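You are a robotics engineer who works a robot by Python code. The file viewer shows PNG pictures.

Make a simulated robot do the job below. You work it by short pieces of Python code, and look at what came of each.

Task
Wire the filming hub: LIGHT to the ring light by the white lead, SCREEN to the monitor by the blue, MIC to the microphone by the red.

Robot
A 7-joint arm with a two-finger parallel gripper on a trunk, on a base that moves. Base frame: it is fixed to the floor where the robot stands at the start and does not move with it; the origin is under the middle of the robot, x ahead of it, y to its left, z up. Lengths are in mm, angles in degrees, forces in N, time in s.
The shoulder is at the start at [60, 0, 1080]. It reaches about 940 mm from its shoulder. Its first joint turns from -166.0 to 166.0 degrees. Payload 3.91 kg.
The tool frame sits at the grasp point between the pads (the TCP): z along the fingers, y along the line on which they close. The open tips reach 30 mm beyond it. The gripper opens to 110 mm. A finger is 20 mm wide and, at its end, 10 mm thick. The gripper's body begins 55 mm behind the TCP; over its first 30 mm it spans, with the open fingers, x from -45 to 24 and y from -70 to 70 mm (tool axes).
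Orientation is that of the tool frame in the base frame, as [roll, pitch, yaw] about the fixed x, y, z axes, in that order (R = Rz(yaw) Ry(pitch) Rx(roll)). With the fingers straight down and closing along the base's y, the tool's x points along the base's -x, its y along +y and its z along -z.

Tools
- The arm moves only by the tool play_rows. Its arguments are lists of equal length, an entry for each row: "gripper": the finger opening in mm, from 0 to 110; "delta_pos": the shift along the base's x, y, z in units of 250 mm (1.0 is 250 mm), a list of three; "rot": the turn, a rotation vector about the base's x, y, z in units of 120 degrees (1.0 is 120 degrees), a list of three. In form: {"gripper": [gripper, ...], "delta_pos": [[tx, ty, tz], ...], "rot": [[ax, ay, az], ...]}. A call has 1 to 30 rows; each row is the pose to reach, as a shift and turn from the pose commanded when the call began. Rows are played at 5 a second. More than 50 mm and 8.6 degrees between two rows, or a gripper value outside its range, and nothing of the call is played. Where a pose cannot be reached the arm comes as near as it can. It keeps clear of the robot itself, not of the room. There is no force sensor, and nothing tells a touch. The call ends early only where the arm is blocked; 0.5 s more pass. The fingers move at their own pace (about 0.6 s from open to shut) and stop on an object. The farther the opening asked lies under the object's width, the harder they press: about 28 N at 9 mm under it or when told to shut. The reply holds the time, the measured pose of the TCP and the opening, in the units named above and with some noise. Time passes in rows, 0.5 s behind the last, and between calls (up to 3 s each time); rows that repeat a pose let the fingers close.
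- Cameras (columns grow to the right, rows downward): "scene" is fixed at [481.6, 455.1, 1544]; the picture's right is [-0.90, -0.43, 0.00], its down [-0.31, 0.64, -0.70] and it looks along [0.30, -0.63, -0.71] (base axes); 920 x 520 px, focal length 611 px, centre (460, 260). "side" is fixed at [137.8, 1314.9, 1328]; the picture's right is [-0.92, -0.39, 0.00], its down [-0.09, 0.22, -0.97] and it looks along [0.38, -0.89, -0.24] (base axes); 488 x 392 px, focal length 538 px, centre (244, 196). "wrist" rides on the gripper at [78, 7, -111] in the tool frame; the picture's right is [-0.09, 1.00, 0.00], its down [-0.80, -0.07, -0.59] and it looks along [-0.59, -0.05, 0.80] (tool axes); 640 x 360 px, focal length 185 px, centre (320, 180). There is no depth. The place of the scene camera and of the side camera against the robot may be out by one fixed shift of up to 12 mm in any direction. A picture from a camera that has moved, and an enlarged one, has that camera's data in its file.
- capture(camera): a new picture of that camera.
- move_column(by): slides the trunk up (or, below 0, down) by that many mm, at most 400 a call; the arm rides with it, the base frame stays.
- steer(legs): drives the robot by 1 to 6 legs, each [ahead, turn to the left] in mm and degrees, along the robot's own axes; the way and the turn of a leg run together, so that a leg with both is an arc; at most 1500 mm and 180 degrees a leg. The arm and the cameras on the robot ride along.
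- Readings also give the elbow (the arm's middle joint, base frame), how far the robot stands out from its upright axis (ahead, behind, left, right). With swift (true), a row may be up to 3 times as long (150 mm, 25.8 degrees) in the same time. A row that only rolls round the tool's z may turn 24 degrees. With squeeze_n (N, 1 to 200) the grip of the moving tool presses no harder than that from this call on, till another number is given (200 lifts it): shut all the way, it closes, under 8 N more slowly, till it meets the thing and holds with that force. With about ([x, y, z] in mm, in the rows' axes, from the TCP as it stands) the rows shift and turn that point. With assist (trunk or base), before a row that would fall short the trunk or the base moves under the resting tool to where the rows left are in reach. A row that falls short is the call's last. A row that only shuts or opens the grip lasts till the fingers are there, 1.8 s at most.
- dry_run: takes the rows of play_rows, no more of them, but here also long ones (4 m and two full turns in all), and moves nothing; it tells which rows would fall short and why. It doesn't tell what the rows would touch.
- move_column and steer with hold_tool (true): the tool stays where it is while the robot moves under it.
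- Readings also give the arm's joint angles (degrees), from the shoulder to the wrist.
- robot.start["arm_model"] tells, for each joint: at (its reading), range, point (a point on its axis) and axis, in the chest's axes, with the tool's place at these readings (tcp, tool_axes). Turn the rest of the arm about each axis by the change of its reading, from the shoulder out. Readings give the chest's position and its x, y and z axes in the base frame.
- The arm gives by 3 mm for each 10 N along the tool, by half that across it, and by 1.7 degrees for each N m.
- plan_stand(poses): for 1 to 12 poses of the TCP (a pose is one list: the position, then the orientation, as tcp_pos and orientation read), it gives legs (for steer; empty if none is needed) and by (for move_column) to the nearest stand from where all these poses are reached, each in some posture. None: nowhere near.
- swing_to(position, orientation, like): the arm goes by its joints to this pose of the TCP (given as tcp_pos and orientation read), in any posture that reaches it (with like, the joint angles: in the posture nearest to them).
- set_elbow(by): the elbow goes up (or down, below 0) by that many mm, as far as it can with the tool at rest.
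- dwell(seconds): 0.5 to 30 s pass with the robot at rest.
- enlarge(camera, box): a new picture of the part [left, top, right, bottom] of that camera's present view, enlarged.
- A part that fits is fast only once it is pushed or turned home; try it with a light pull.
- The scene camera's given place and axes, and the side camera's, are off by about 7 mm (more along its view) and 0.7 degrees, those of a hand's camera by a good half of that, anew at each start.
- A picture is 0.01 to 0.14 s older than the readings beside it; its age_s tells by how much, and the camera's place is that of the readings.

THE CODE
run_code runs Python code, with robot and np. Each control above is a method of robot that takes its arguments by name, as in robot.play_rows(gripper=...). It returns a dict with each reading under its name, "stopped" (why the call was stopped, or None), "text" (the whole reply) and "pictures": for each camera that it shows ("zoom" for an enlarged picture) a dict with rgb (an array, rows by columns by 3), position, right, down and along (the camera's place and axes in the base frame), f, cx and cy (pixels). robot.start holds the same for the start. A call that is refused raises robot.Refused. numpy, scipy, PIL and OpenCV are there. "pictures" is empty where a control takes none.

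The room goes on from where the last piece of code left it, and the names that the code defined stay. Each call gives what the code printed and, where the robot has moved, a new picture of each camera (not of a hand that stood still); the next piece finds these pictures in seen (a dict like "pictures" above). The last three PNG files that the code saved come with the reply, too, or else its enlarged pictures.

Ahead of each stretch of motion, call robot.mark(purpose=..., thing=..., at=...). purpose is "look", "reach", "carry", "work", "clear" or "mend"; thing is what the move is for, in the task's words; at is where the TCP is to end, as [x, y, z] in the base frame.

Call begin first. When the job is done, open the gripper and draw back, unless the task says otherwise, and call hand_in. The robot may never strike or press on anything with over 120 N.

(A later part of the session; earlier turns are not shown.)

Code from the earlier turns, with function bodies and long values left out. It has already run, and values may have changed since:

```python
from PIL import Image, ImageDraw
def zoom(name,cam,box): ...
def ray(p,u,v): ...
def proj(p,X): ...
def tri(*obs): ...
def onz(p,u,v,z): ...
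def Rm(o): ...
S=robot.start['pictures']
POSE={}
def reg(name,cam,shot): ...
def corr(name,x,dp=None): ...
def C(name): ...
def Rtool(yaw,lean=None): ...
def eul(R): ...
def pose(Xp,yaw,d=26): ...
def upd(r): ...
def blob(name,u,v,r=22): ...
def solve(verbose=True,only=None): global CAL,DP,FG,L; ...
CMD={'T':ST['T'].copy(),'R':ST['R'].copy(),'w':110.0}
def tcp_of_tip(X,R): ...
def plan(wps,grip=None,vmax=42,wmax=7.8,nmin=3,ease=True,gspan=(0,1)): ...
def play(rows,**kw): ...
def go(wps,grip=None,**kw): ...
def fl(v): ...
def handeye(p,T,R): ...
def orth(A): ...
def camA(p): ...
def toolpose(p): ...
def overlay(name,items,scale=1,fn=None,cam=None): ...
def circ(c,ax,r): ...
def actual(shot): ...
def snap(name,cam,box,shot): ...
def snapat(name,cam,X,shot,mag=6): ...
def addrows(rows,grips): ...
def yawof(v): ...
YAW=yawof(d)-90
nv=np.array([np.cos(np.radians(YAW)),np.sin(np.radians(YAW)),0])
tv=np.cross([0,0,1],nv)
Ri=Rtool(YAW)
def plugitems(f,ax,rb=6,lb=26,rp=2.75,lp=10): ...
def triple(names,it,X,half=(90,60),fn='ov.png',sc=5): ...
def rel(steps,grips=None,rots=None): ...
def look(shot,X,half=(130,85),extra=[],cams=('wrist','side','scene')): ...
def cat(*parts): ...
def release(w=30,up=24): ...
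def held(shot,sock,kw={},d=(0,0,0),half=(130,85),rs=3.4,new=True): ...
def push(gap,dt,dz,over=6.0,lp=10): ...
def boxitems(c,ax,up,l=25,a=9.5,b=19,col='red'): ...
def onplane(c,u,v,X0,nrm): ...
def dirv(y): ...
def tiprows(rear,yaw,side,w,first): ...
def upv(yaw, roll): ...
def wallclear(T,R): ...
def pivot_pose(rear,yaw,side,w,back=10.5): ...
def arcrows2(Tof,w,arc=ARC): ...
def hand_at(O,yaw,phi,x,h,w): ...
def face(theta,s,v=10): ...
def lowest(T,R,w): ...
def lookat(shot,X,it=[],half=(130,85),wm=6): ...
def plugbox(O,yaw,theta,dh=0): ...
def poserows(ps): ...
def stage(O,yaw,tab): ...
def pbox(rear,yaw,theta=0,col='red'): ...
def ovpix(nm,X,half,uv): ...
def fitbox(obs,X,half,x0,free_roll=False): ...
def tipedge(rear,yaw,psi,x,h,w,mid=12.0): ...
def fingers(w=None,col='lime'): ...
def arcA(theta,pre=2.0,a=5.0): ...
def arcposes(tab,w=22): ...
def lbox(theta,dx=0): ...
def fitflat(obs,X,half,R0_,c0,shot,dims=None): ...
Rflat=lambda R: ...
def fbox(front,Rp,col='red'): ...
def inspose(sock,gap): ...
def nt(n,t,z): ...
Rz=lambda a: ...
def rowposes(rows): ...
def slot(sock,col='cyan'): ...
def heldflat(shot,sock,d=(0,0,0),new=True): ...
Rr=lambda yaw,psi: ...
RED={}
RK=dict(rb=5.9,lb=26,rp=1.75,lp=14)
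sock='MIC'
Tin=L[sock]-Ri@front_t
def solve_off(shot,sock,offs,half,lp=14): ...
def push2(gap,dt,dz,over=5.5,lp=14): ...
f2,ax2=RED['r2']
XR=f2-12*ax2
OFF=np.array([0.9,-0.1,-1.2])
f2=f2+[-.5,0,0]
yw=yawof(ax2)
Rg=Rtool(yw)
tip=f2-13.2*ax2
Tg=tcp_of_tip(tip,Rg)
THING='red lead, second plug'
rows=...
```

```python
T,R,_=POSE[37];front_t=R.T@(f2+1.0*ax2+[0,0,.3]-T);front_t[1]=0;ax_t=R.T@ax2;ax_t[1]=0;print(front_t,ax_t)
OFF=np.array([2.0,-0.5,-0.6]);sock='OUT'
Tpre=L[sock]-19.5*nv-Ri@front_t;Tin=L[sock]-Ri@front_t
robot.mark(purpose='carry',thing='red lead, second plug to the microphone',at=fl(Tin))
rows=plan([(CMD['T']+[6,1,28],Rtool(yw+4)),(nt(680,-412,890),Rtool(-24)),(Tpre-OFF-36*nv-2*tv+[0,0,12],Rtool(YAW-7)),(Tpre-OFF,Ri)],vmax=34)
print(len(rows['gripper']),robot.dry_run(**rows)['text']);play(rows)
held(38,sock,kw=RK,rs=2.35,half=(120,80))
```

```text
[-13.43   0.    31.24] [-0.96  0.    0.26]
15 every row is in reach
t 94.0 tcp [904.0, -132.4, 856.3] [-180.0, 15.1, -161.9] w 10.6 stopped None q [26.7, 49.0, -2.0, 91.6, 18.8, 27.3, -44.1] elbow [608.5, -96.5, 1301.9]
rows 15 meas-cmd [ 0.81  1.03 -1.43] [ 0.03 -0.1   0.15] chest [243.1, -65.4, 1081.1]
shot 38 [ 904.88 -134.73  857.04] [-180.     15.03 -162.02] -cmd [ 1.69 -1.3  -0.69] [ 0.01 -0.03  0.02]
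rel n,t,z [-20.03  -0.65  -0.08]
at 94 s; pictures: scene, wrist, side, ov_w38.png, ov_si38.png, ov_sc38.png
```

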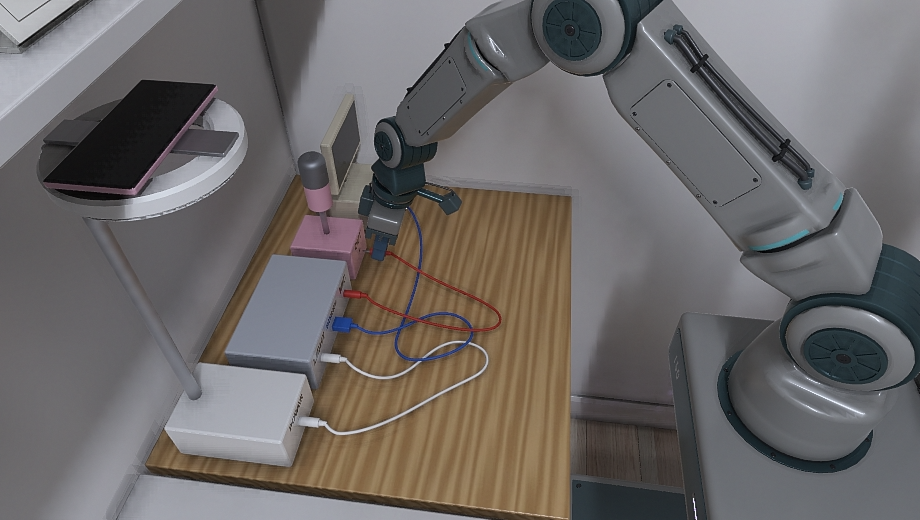

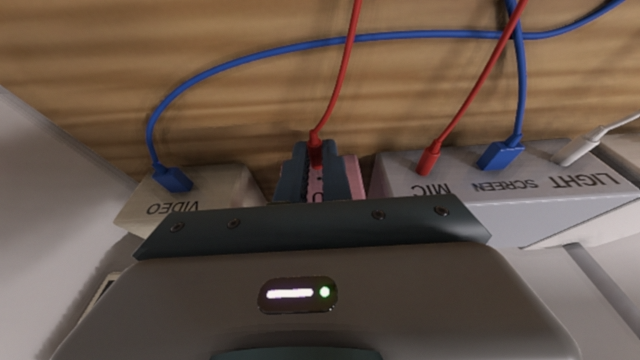

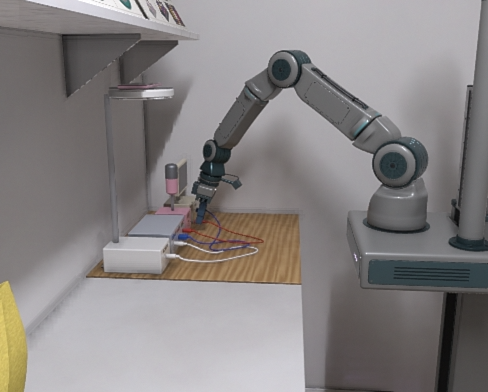

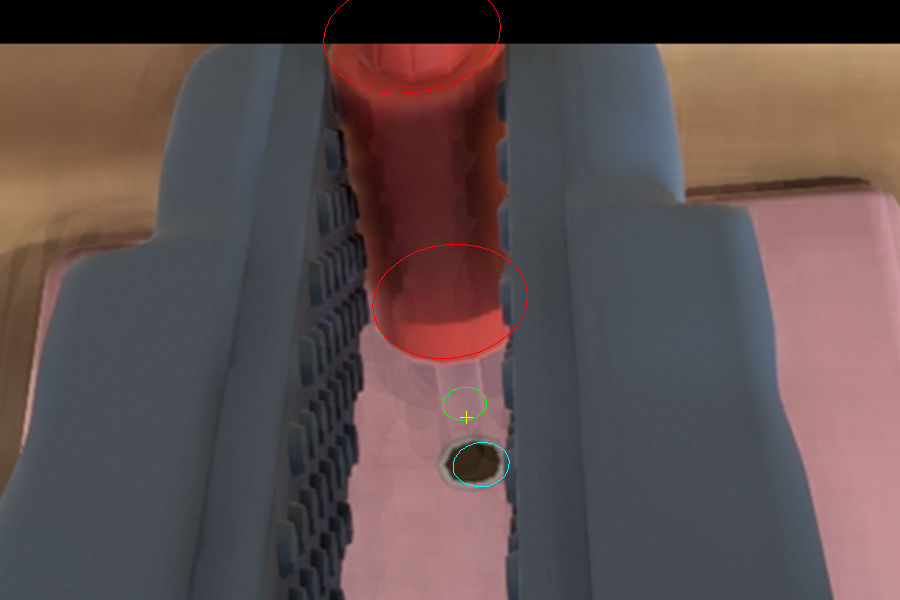

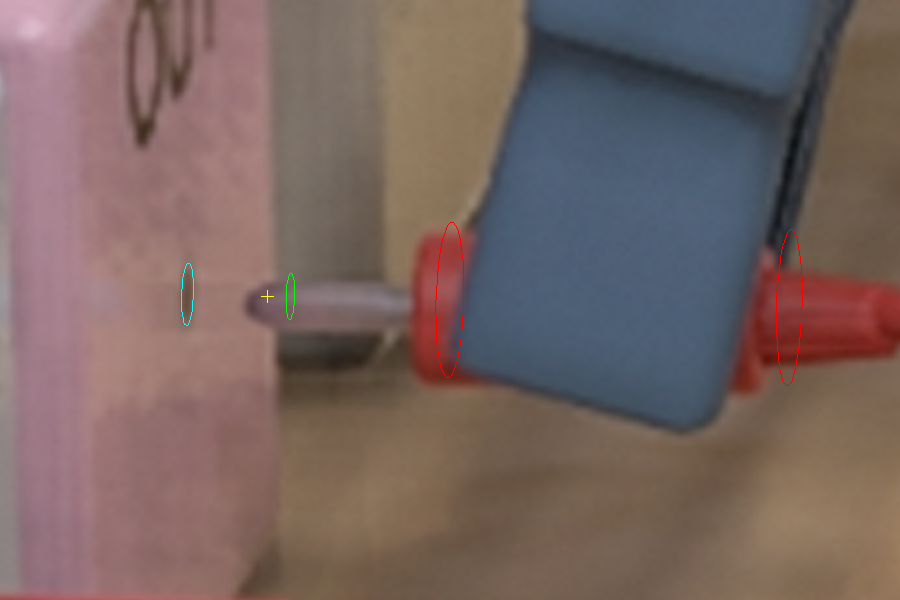

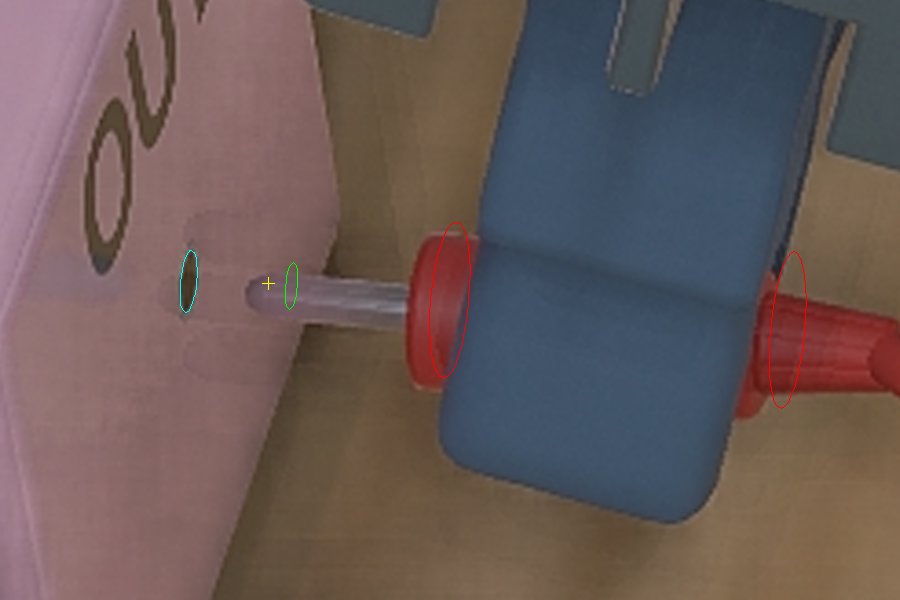

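```python
o=solve_off(38,'OUT',{'w':(5,5),'si':(-22,9),'sc':(-22,11)},(120,80))
assert abs(o[1])<1.5 and abs(o[2])<1.5
robot.mark(purpose='work',thing='red lead, second plug into the microphone',at=fl(Tin))
push2(-o[0],-o[1],-o[2]-.1,over=7.0)
look(39,L[sock]-6*nv,extra=plugitems(L[sock],nv,**RK)[:2])
```

```text
delta [ 1.65  0.36 -0.79] resid px [ 1.19  0.4  -0.17  1.83  0.67 -2.13] -> n,t,z [-18.37  -0.29  -0.93]
t 95.9 tcp [922.2, -126.9, 859.1] [179.8, 14.4, -162.0] w 10.6 stopped None q [24.8, 51.1, -3.3, 86.7, 18.0, 30.7, -41.7] elbow [619.2, -90.4, 1289.1]
rows 8 meas-cmd [-5.04 -1.56  0.54] [-0.    0.63  0.1 ] chest [241.6, -65.1, 1080.2]
shot 39 [ 923.37 -126.51  859.48] [ 179.79   14.46 -161.92] -cmd [-3.87 -1.18  0.92] [0.03 0.58 0.18]
at 96 s; pictures: scene, wrist, side, ov_w39.png, ov_si39.png, ov_sc39.png
```

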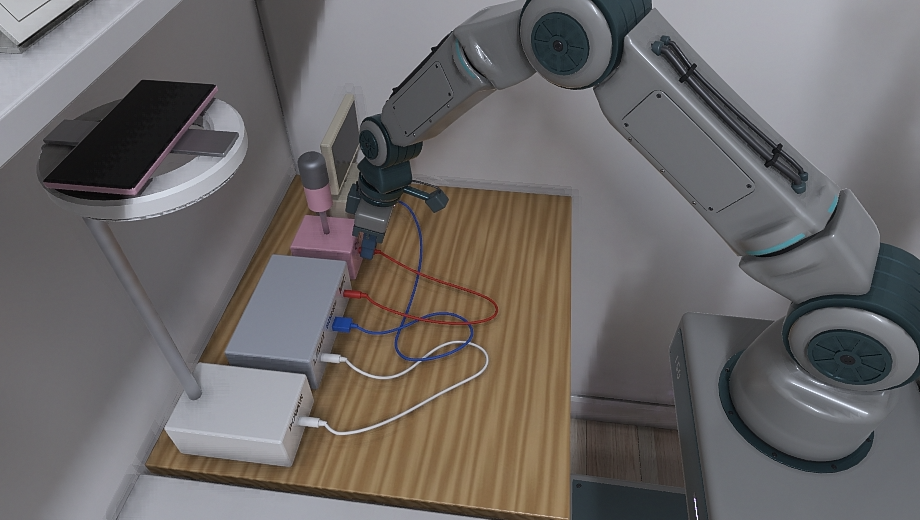

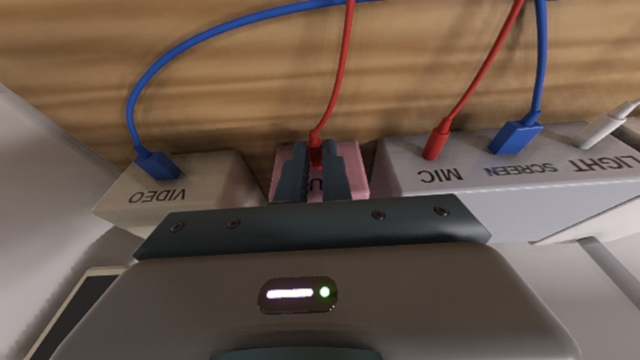

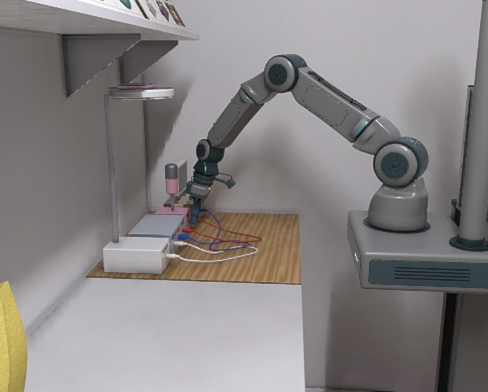

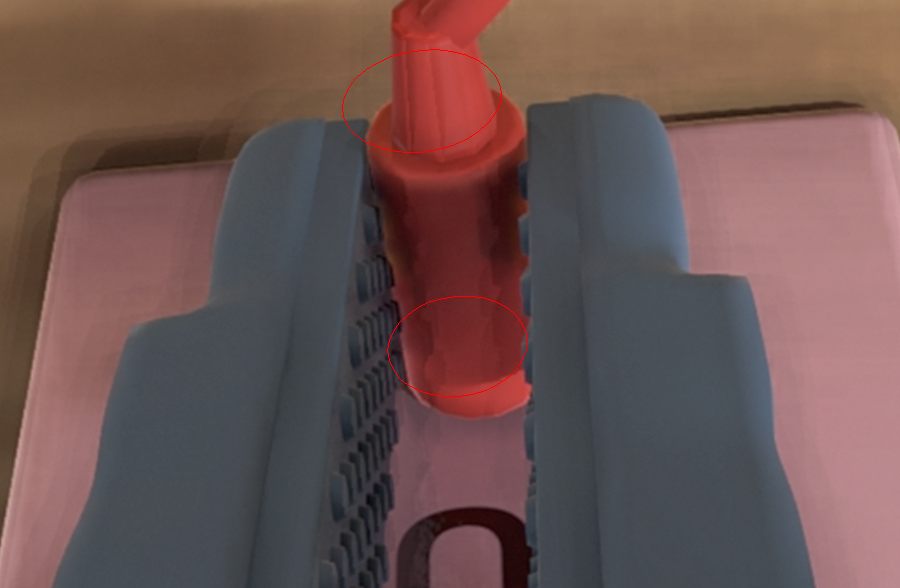

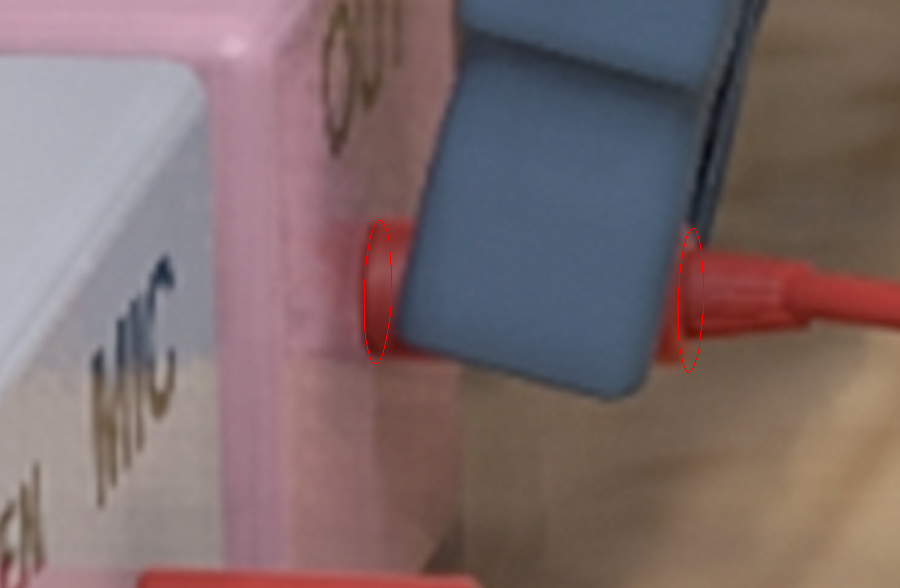

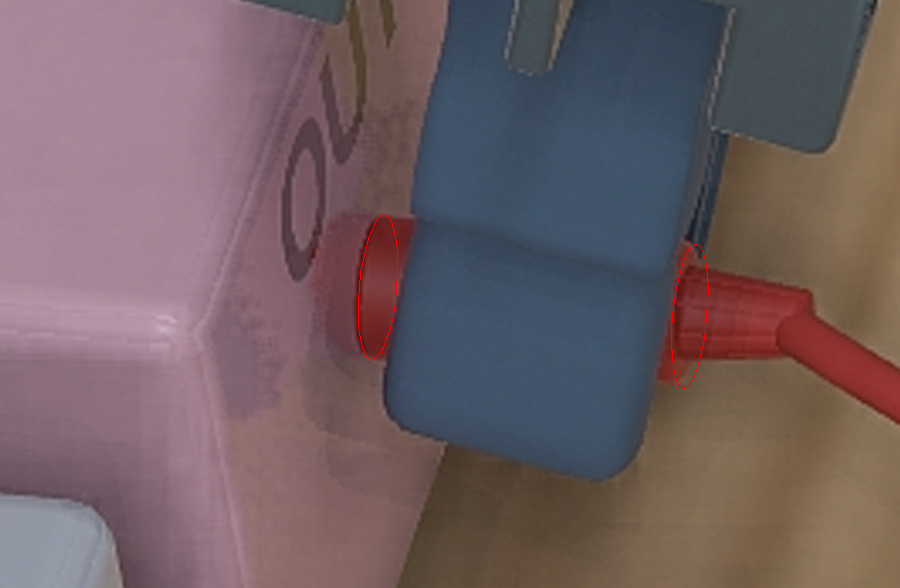

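```python
play(rel([(-3,0,0),(-6.2,0,0),(-8.3,0,0)]))
look(40,L[sock]-6*nv,extra=plugitems(L[sock],nv,**RK)[:2],cams=('scene',))
```

```text
t 96.7 tcp [921.8, -126.8, 858.7] [-179.8, 15.2, -162.0] w 10.6 stopped None q [25.3, 50.5, -2.7, 88.0, 18.4, 29.0, -42.3] elbow [613.0, -92.6, 1291.6]
rows 3 meas-cmd [2.46 1.1  0.14] [-0.12 -0.25 -0.01] chest [244.1, -65.2, 1080.6]
shot 40 [ 922.59 -127.43  857.83] [-179.8    15.24 -162.04] -cmd [ 3.25  0.47 -0.73] [-0.11 -0.29 -0.04]
at 97 s; pictures: scene, wrist, side, ov_sc40.png
```

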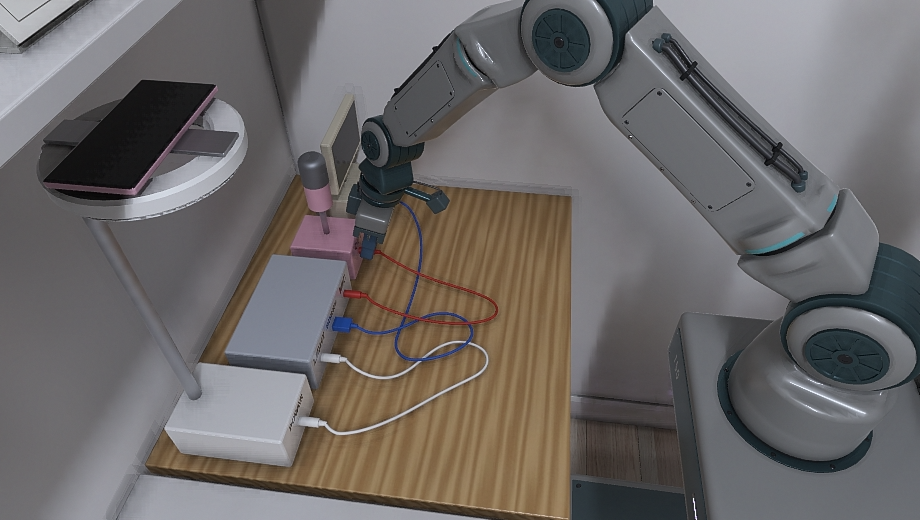

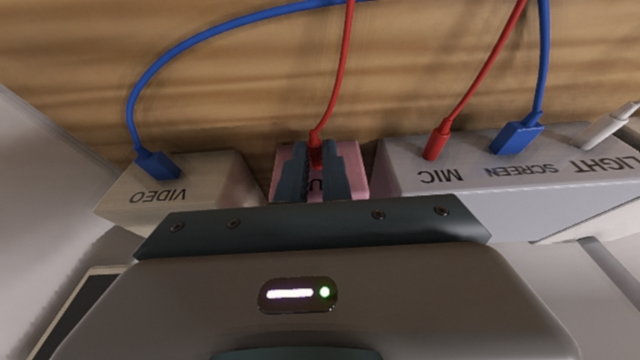

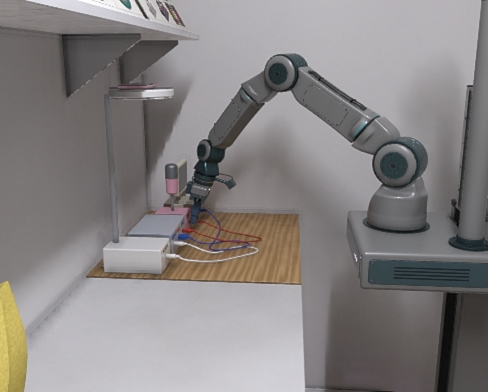

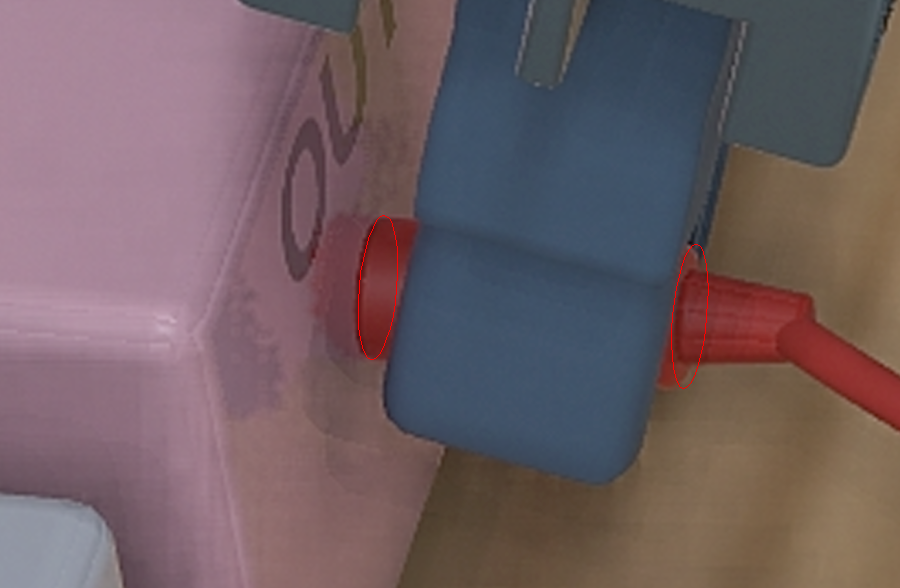

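```python
Tend=nt(680,-400,1000)
robot.mark(purpose='clear',thing='red lead',at=fl(Tend))
zz=CMD['R'][:,2]
rows=cat(lambda:rel([(0,0,0)],grips=[30]),lambda:plan([(CMD['T']-zz*35,CMD['R']),(Tend,CMD['R'])],grip=110,vmax=40,gspan=(.45,1)))
play(rows)
snap('fin1','scene',[262,335,415,440],41);snap('fin2','scene',[290,262,443,348],41);snap('fin3','scene',[305,178,458,272],41)
```

```text
t 99.1 tcp [769.7, -169.9, 998.2] [179.8, 15.1, -162.2] w 109.6 stopped None q [34.4, 21.1, -2.1, 114.9, 18.1, 33.2, -50.8] elbow [465.1, -97.3, 1419.1]
rows 9 meas-cmd [-0.49  1.   -1.8 ] [ 0.21 -0.04 -0.1 ] chest [243.8, -65.6, 1081.1]
shot 41 [ 769.75 -172.94  999.01] [ 179.79   15.25 -162.2 ] -cmd [-0.44 -2.03 -0.99] [ 0.27 -0.18 -0.1 ]
at 99 s; pictures: scene, wrist, side, 325_zoom.png, 326_zoom.png, 327_zoom.png
```

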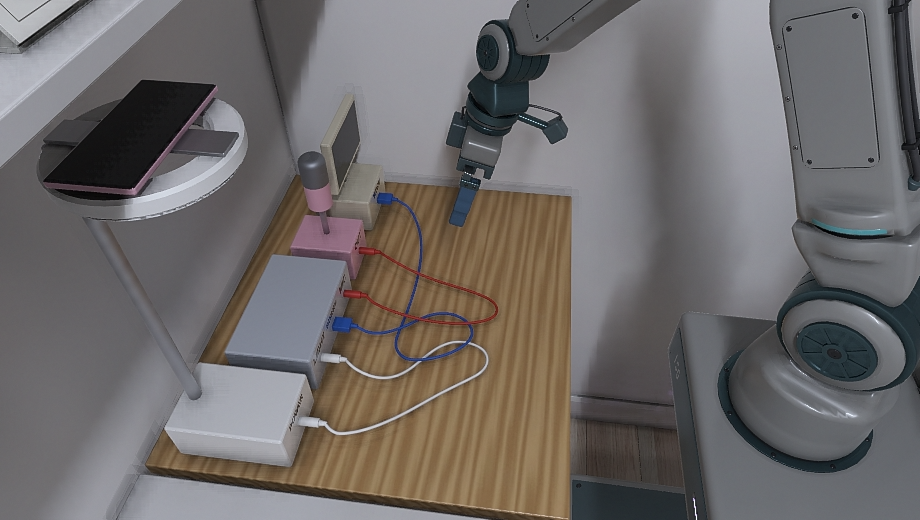

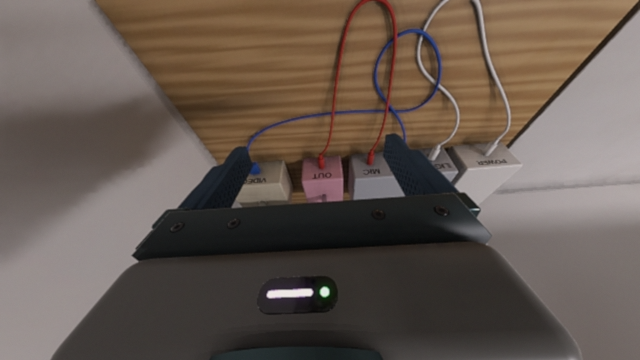

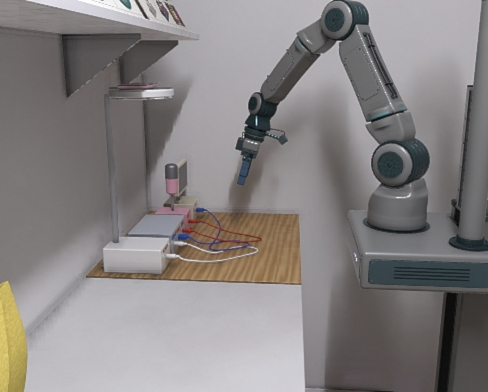

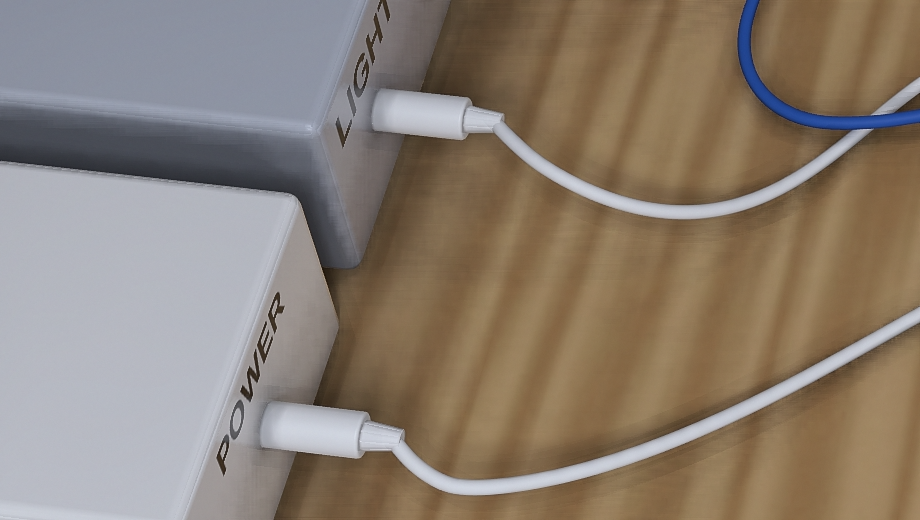

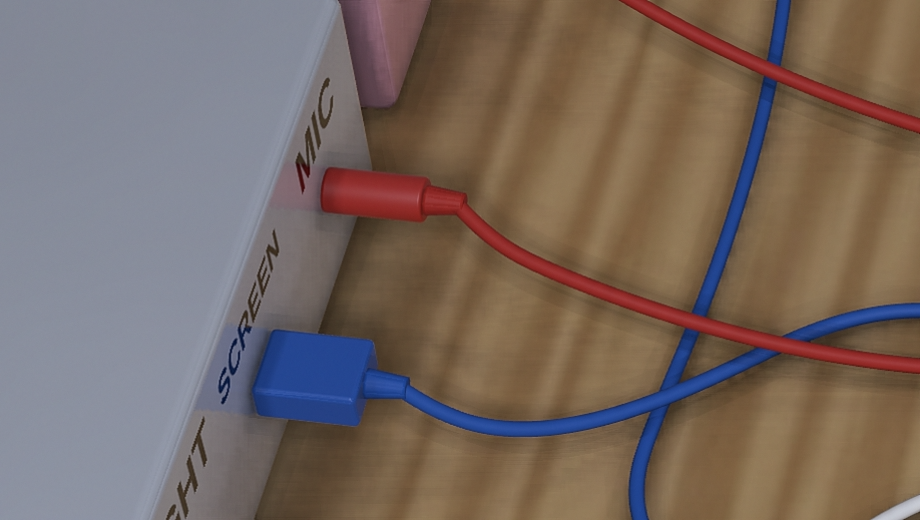

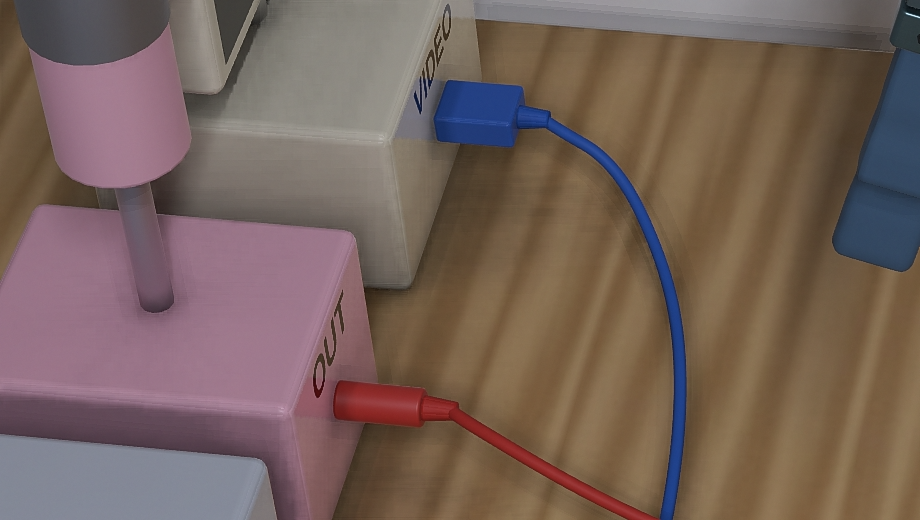

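```python
snapat('fv','side',L['VIDEO']-12*nv,41,8);snapat('fs','side',L['SCREEN']-12*nv,41,8)
triple(['fv'],[],L['VIDEO']-12*nv,half=(110,72));triple(['fs'],[],L['SCREEN']-12*nv,half=(110,72))
a=S['scene']['rgb'].astype(int);b=seen['scene']['rgb'].astype(int)
Image.fromarray(np.clip(np.abs(a-b)*3,0,255).astype(np.uint8)).save('diff.png')
```

```text
at 99 s; pictures: ov_fv.png, ov_fs.png, diff.png
```

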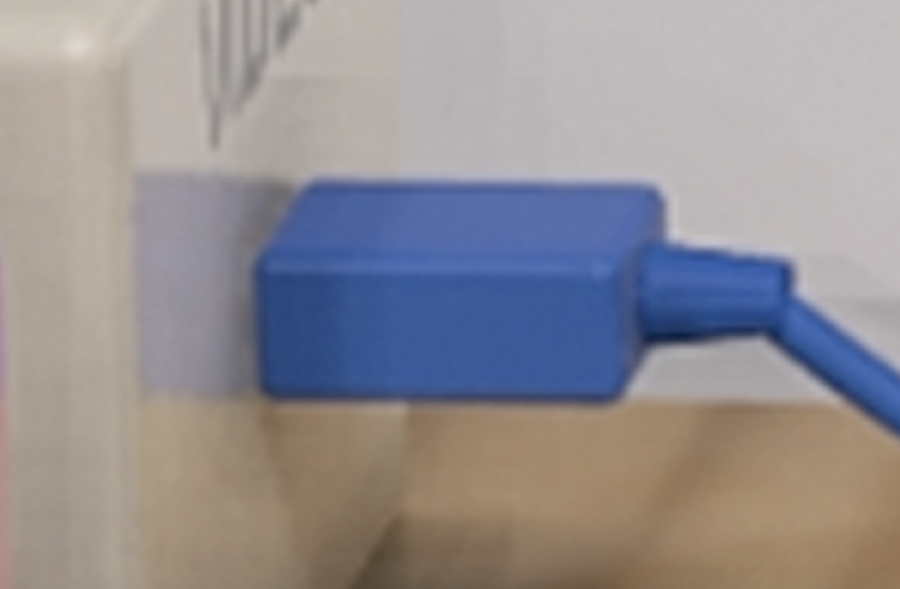

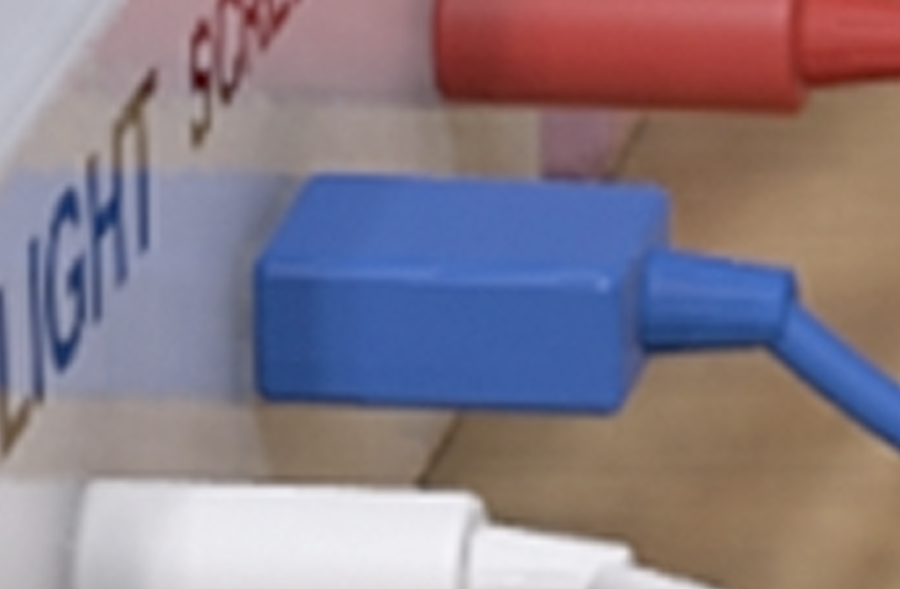

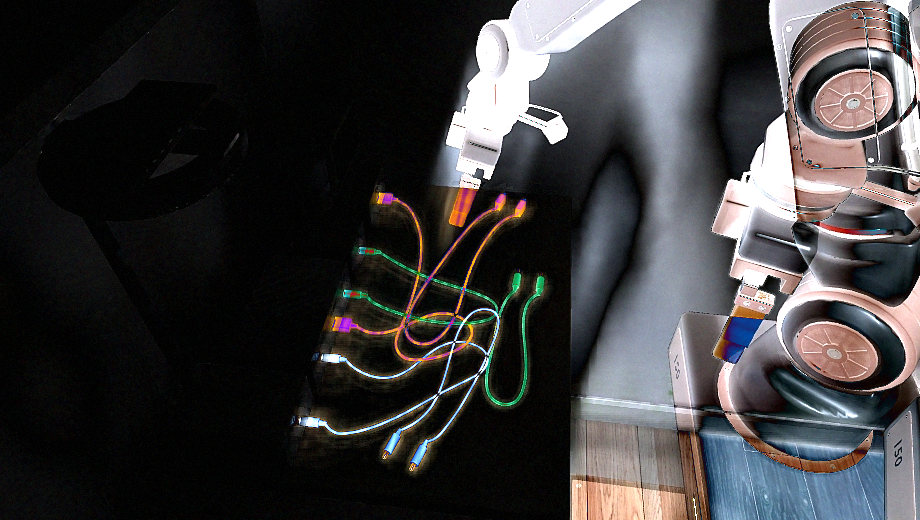

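Request:
hand_in()

```text
Handed in.
```

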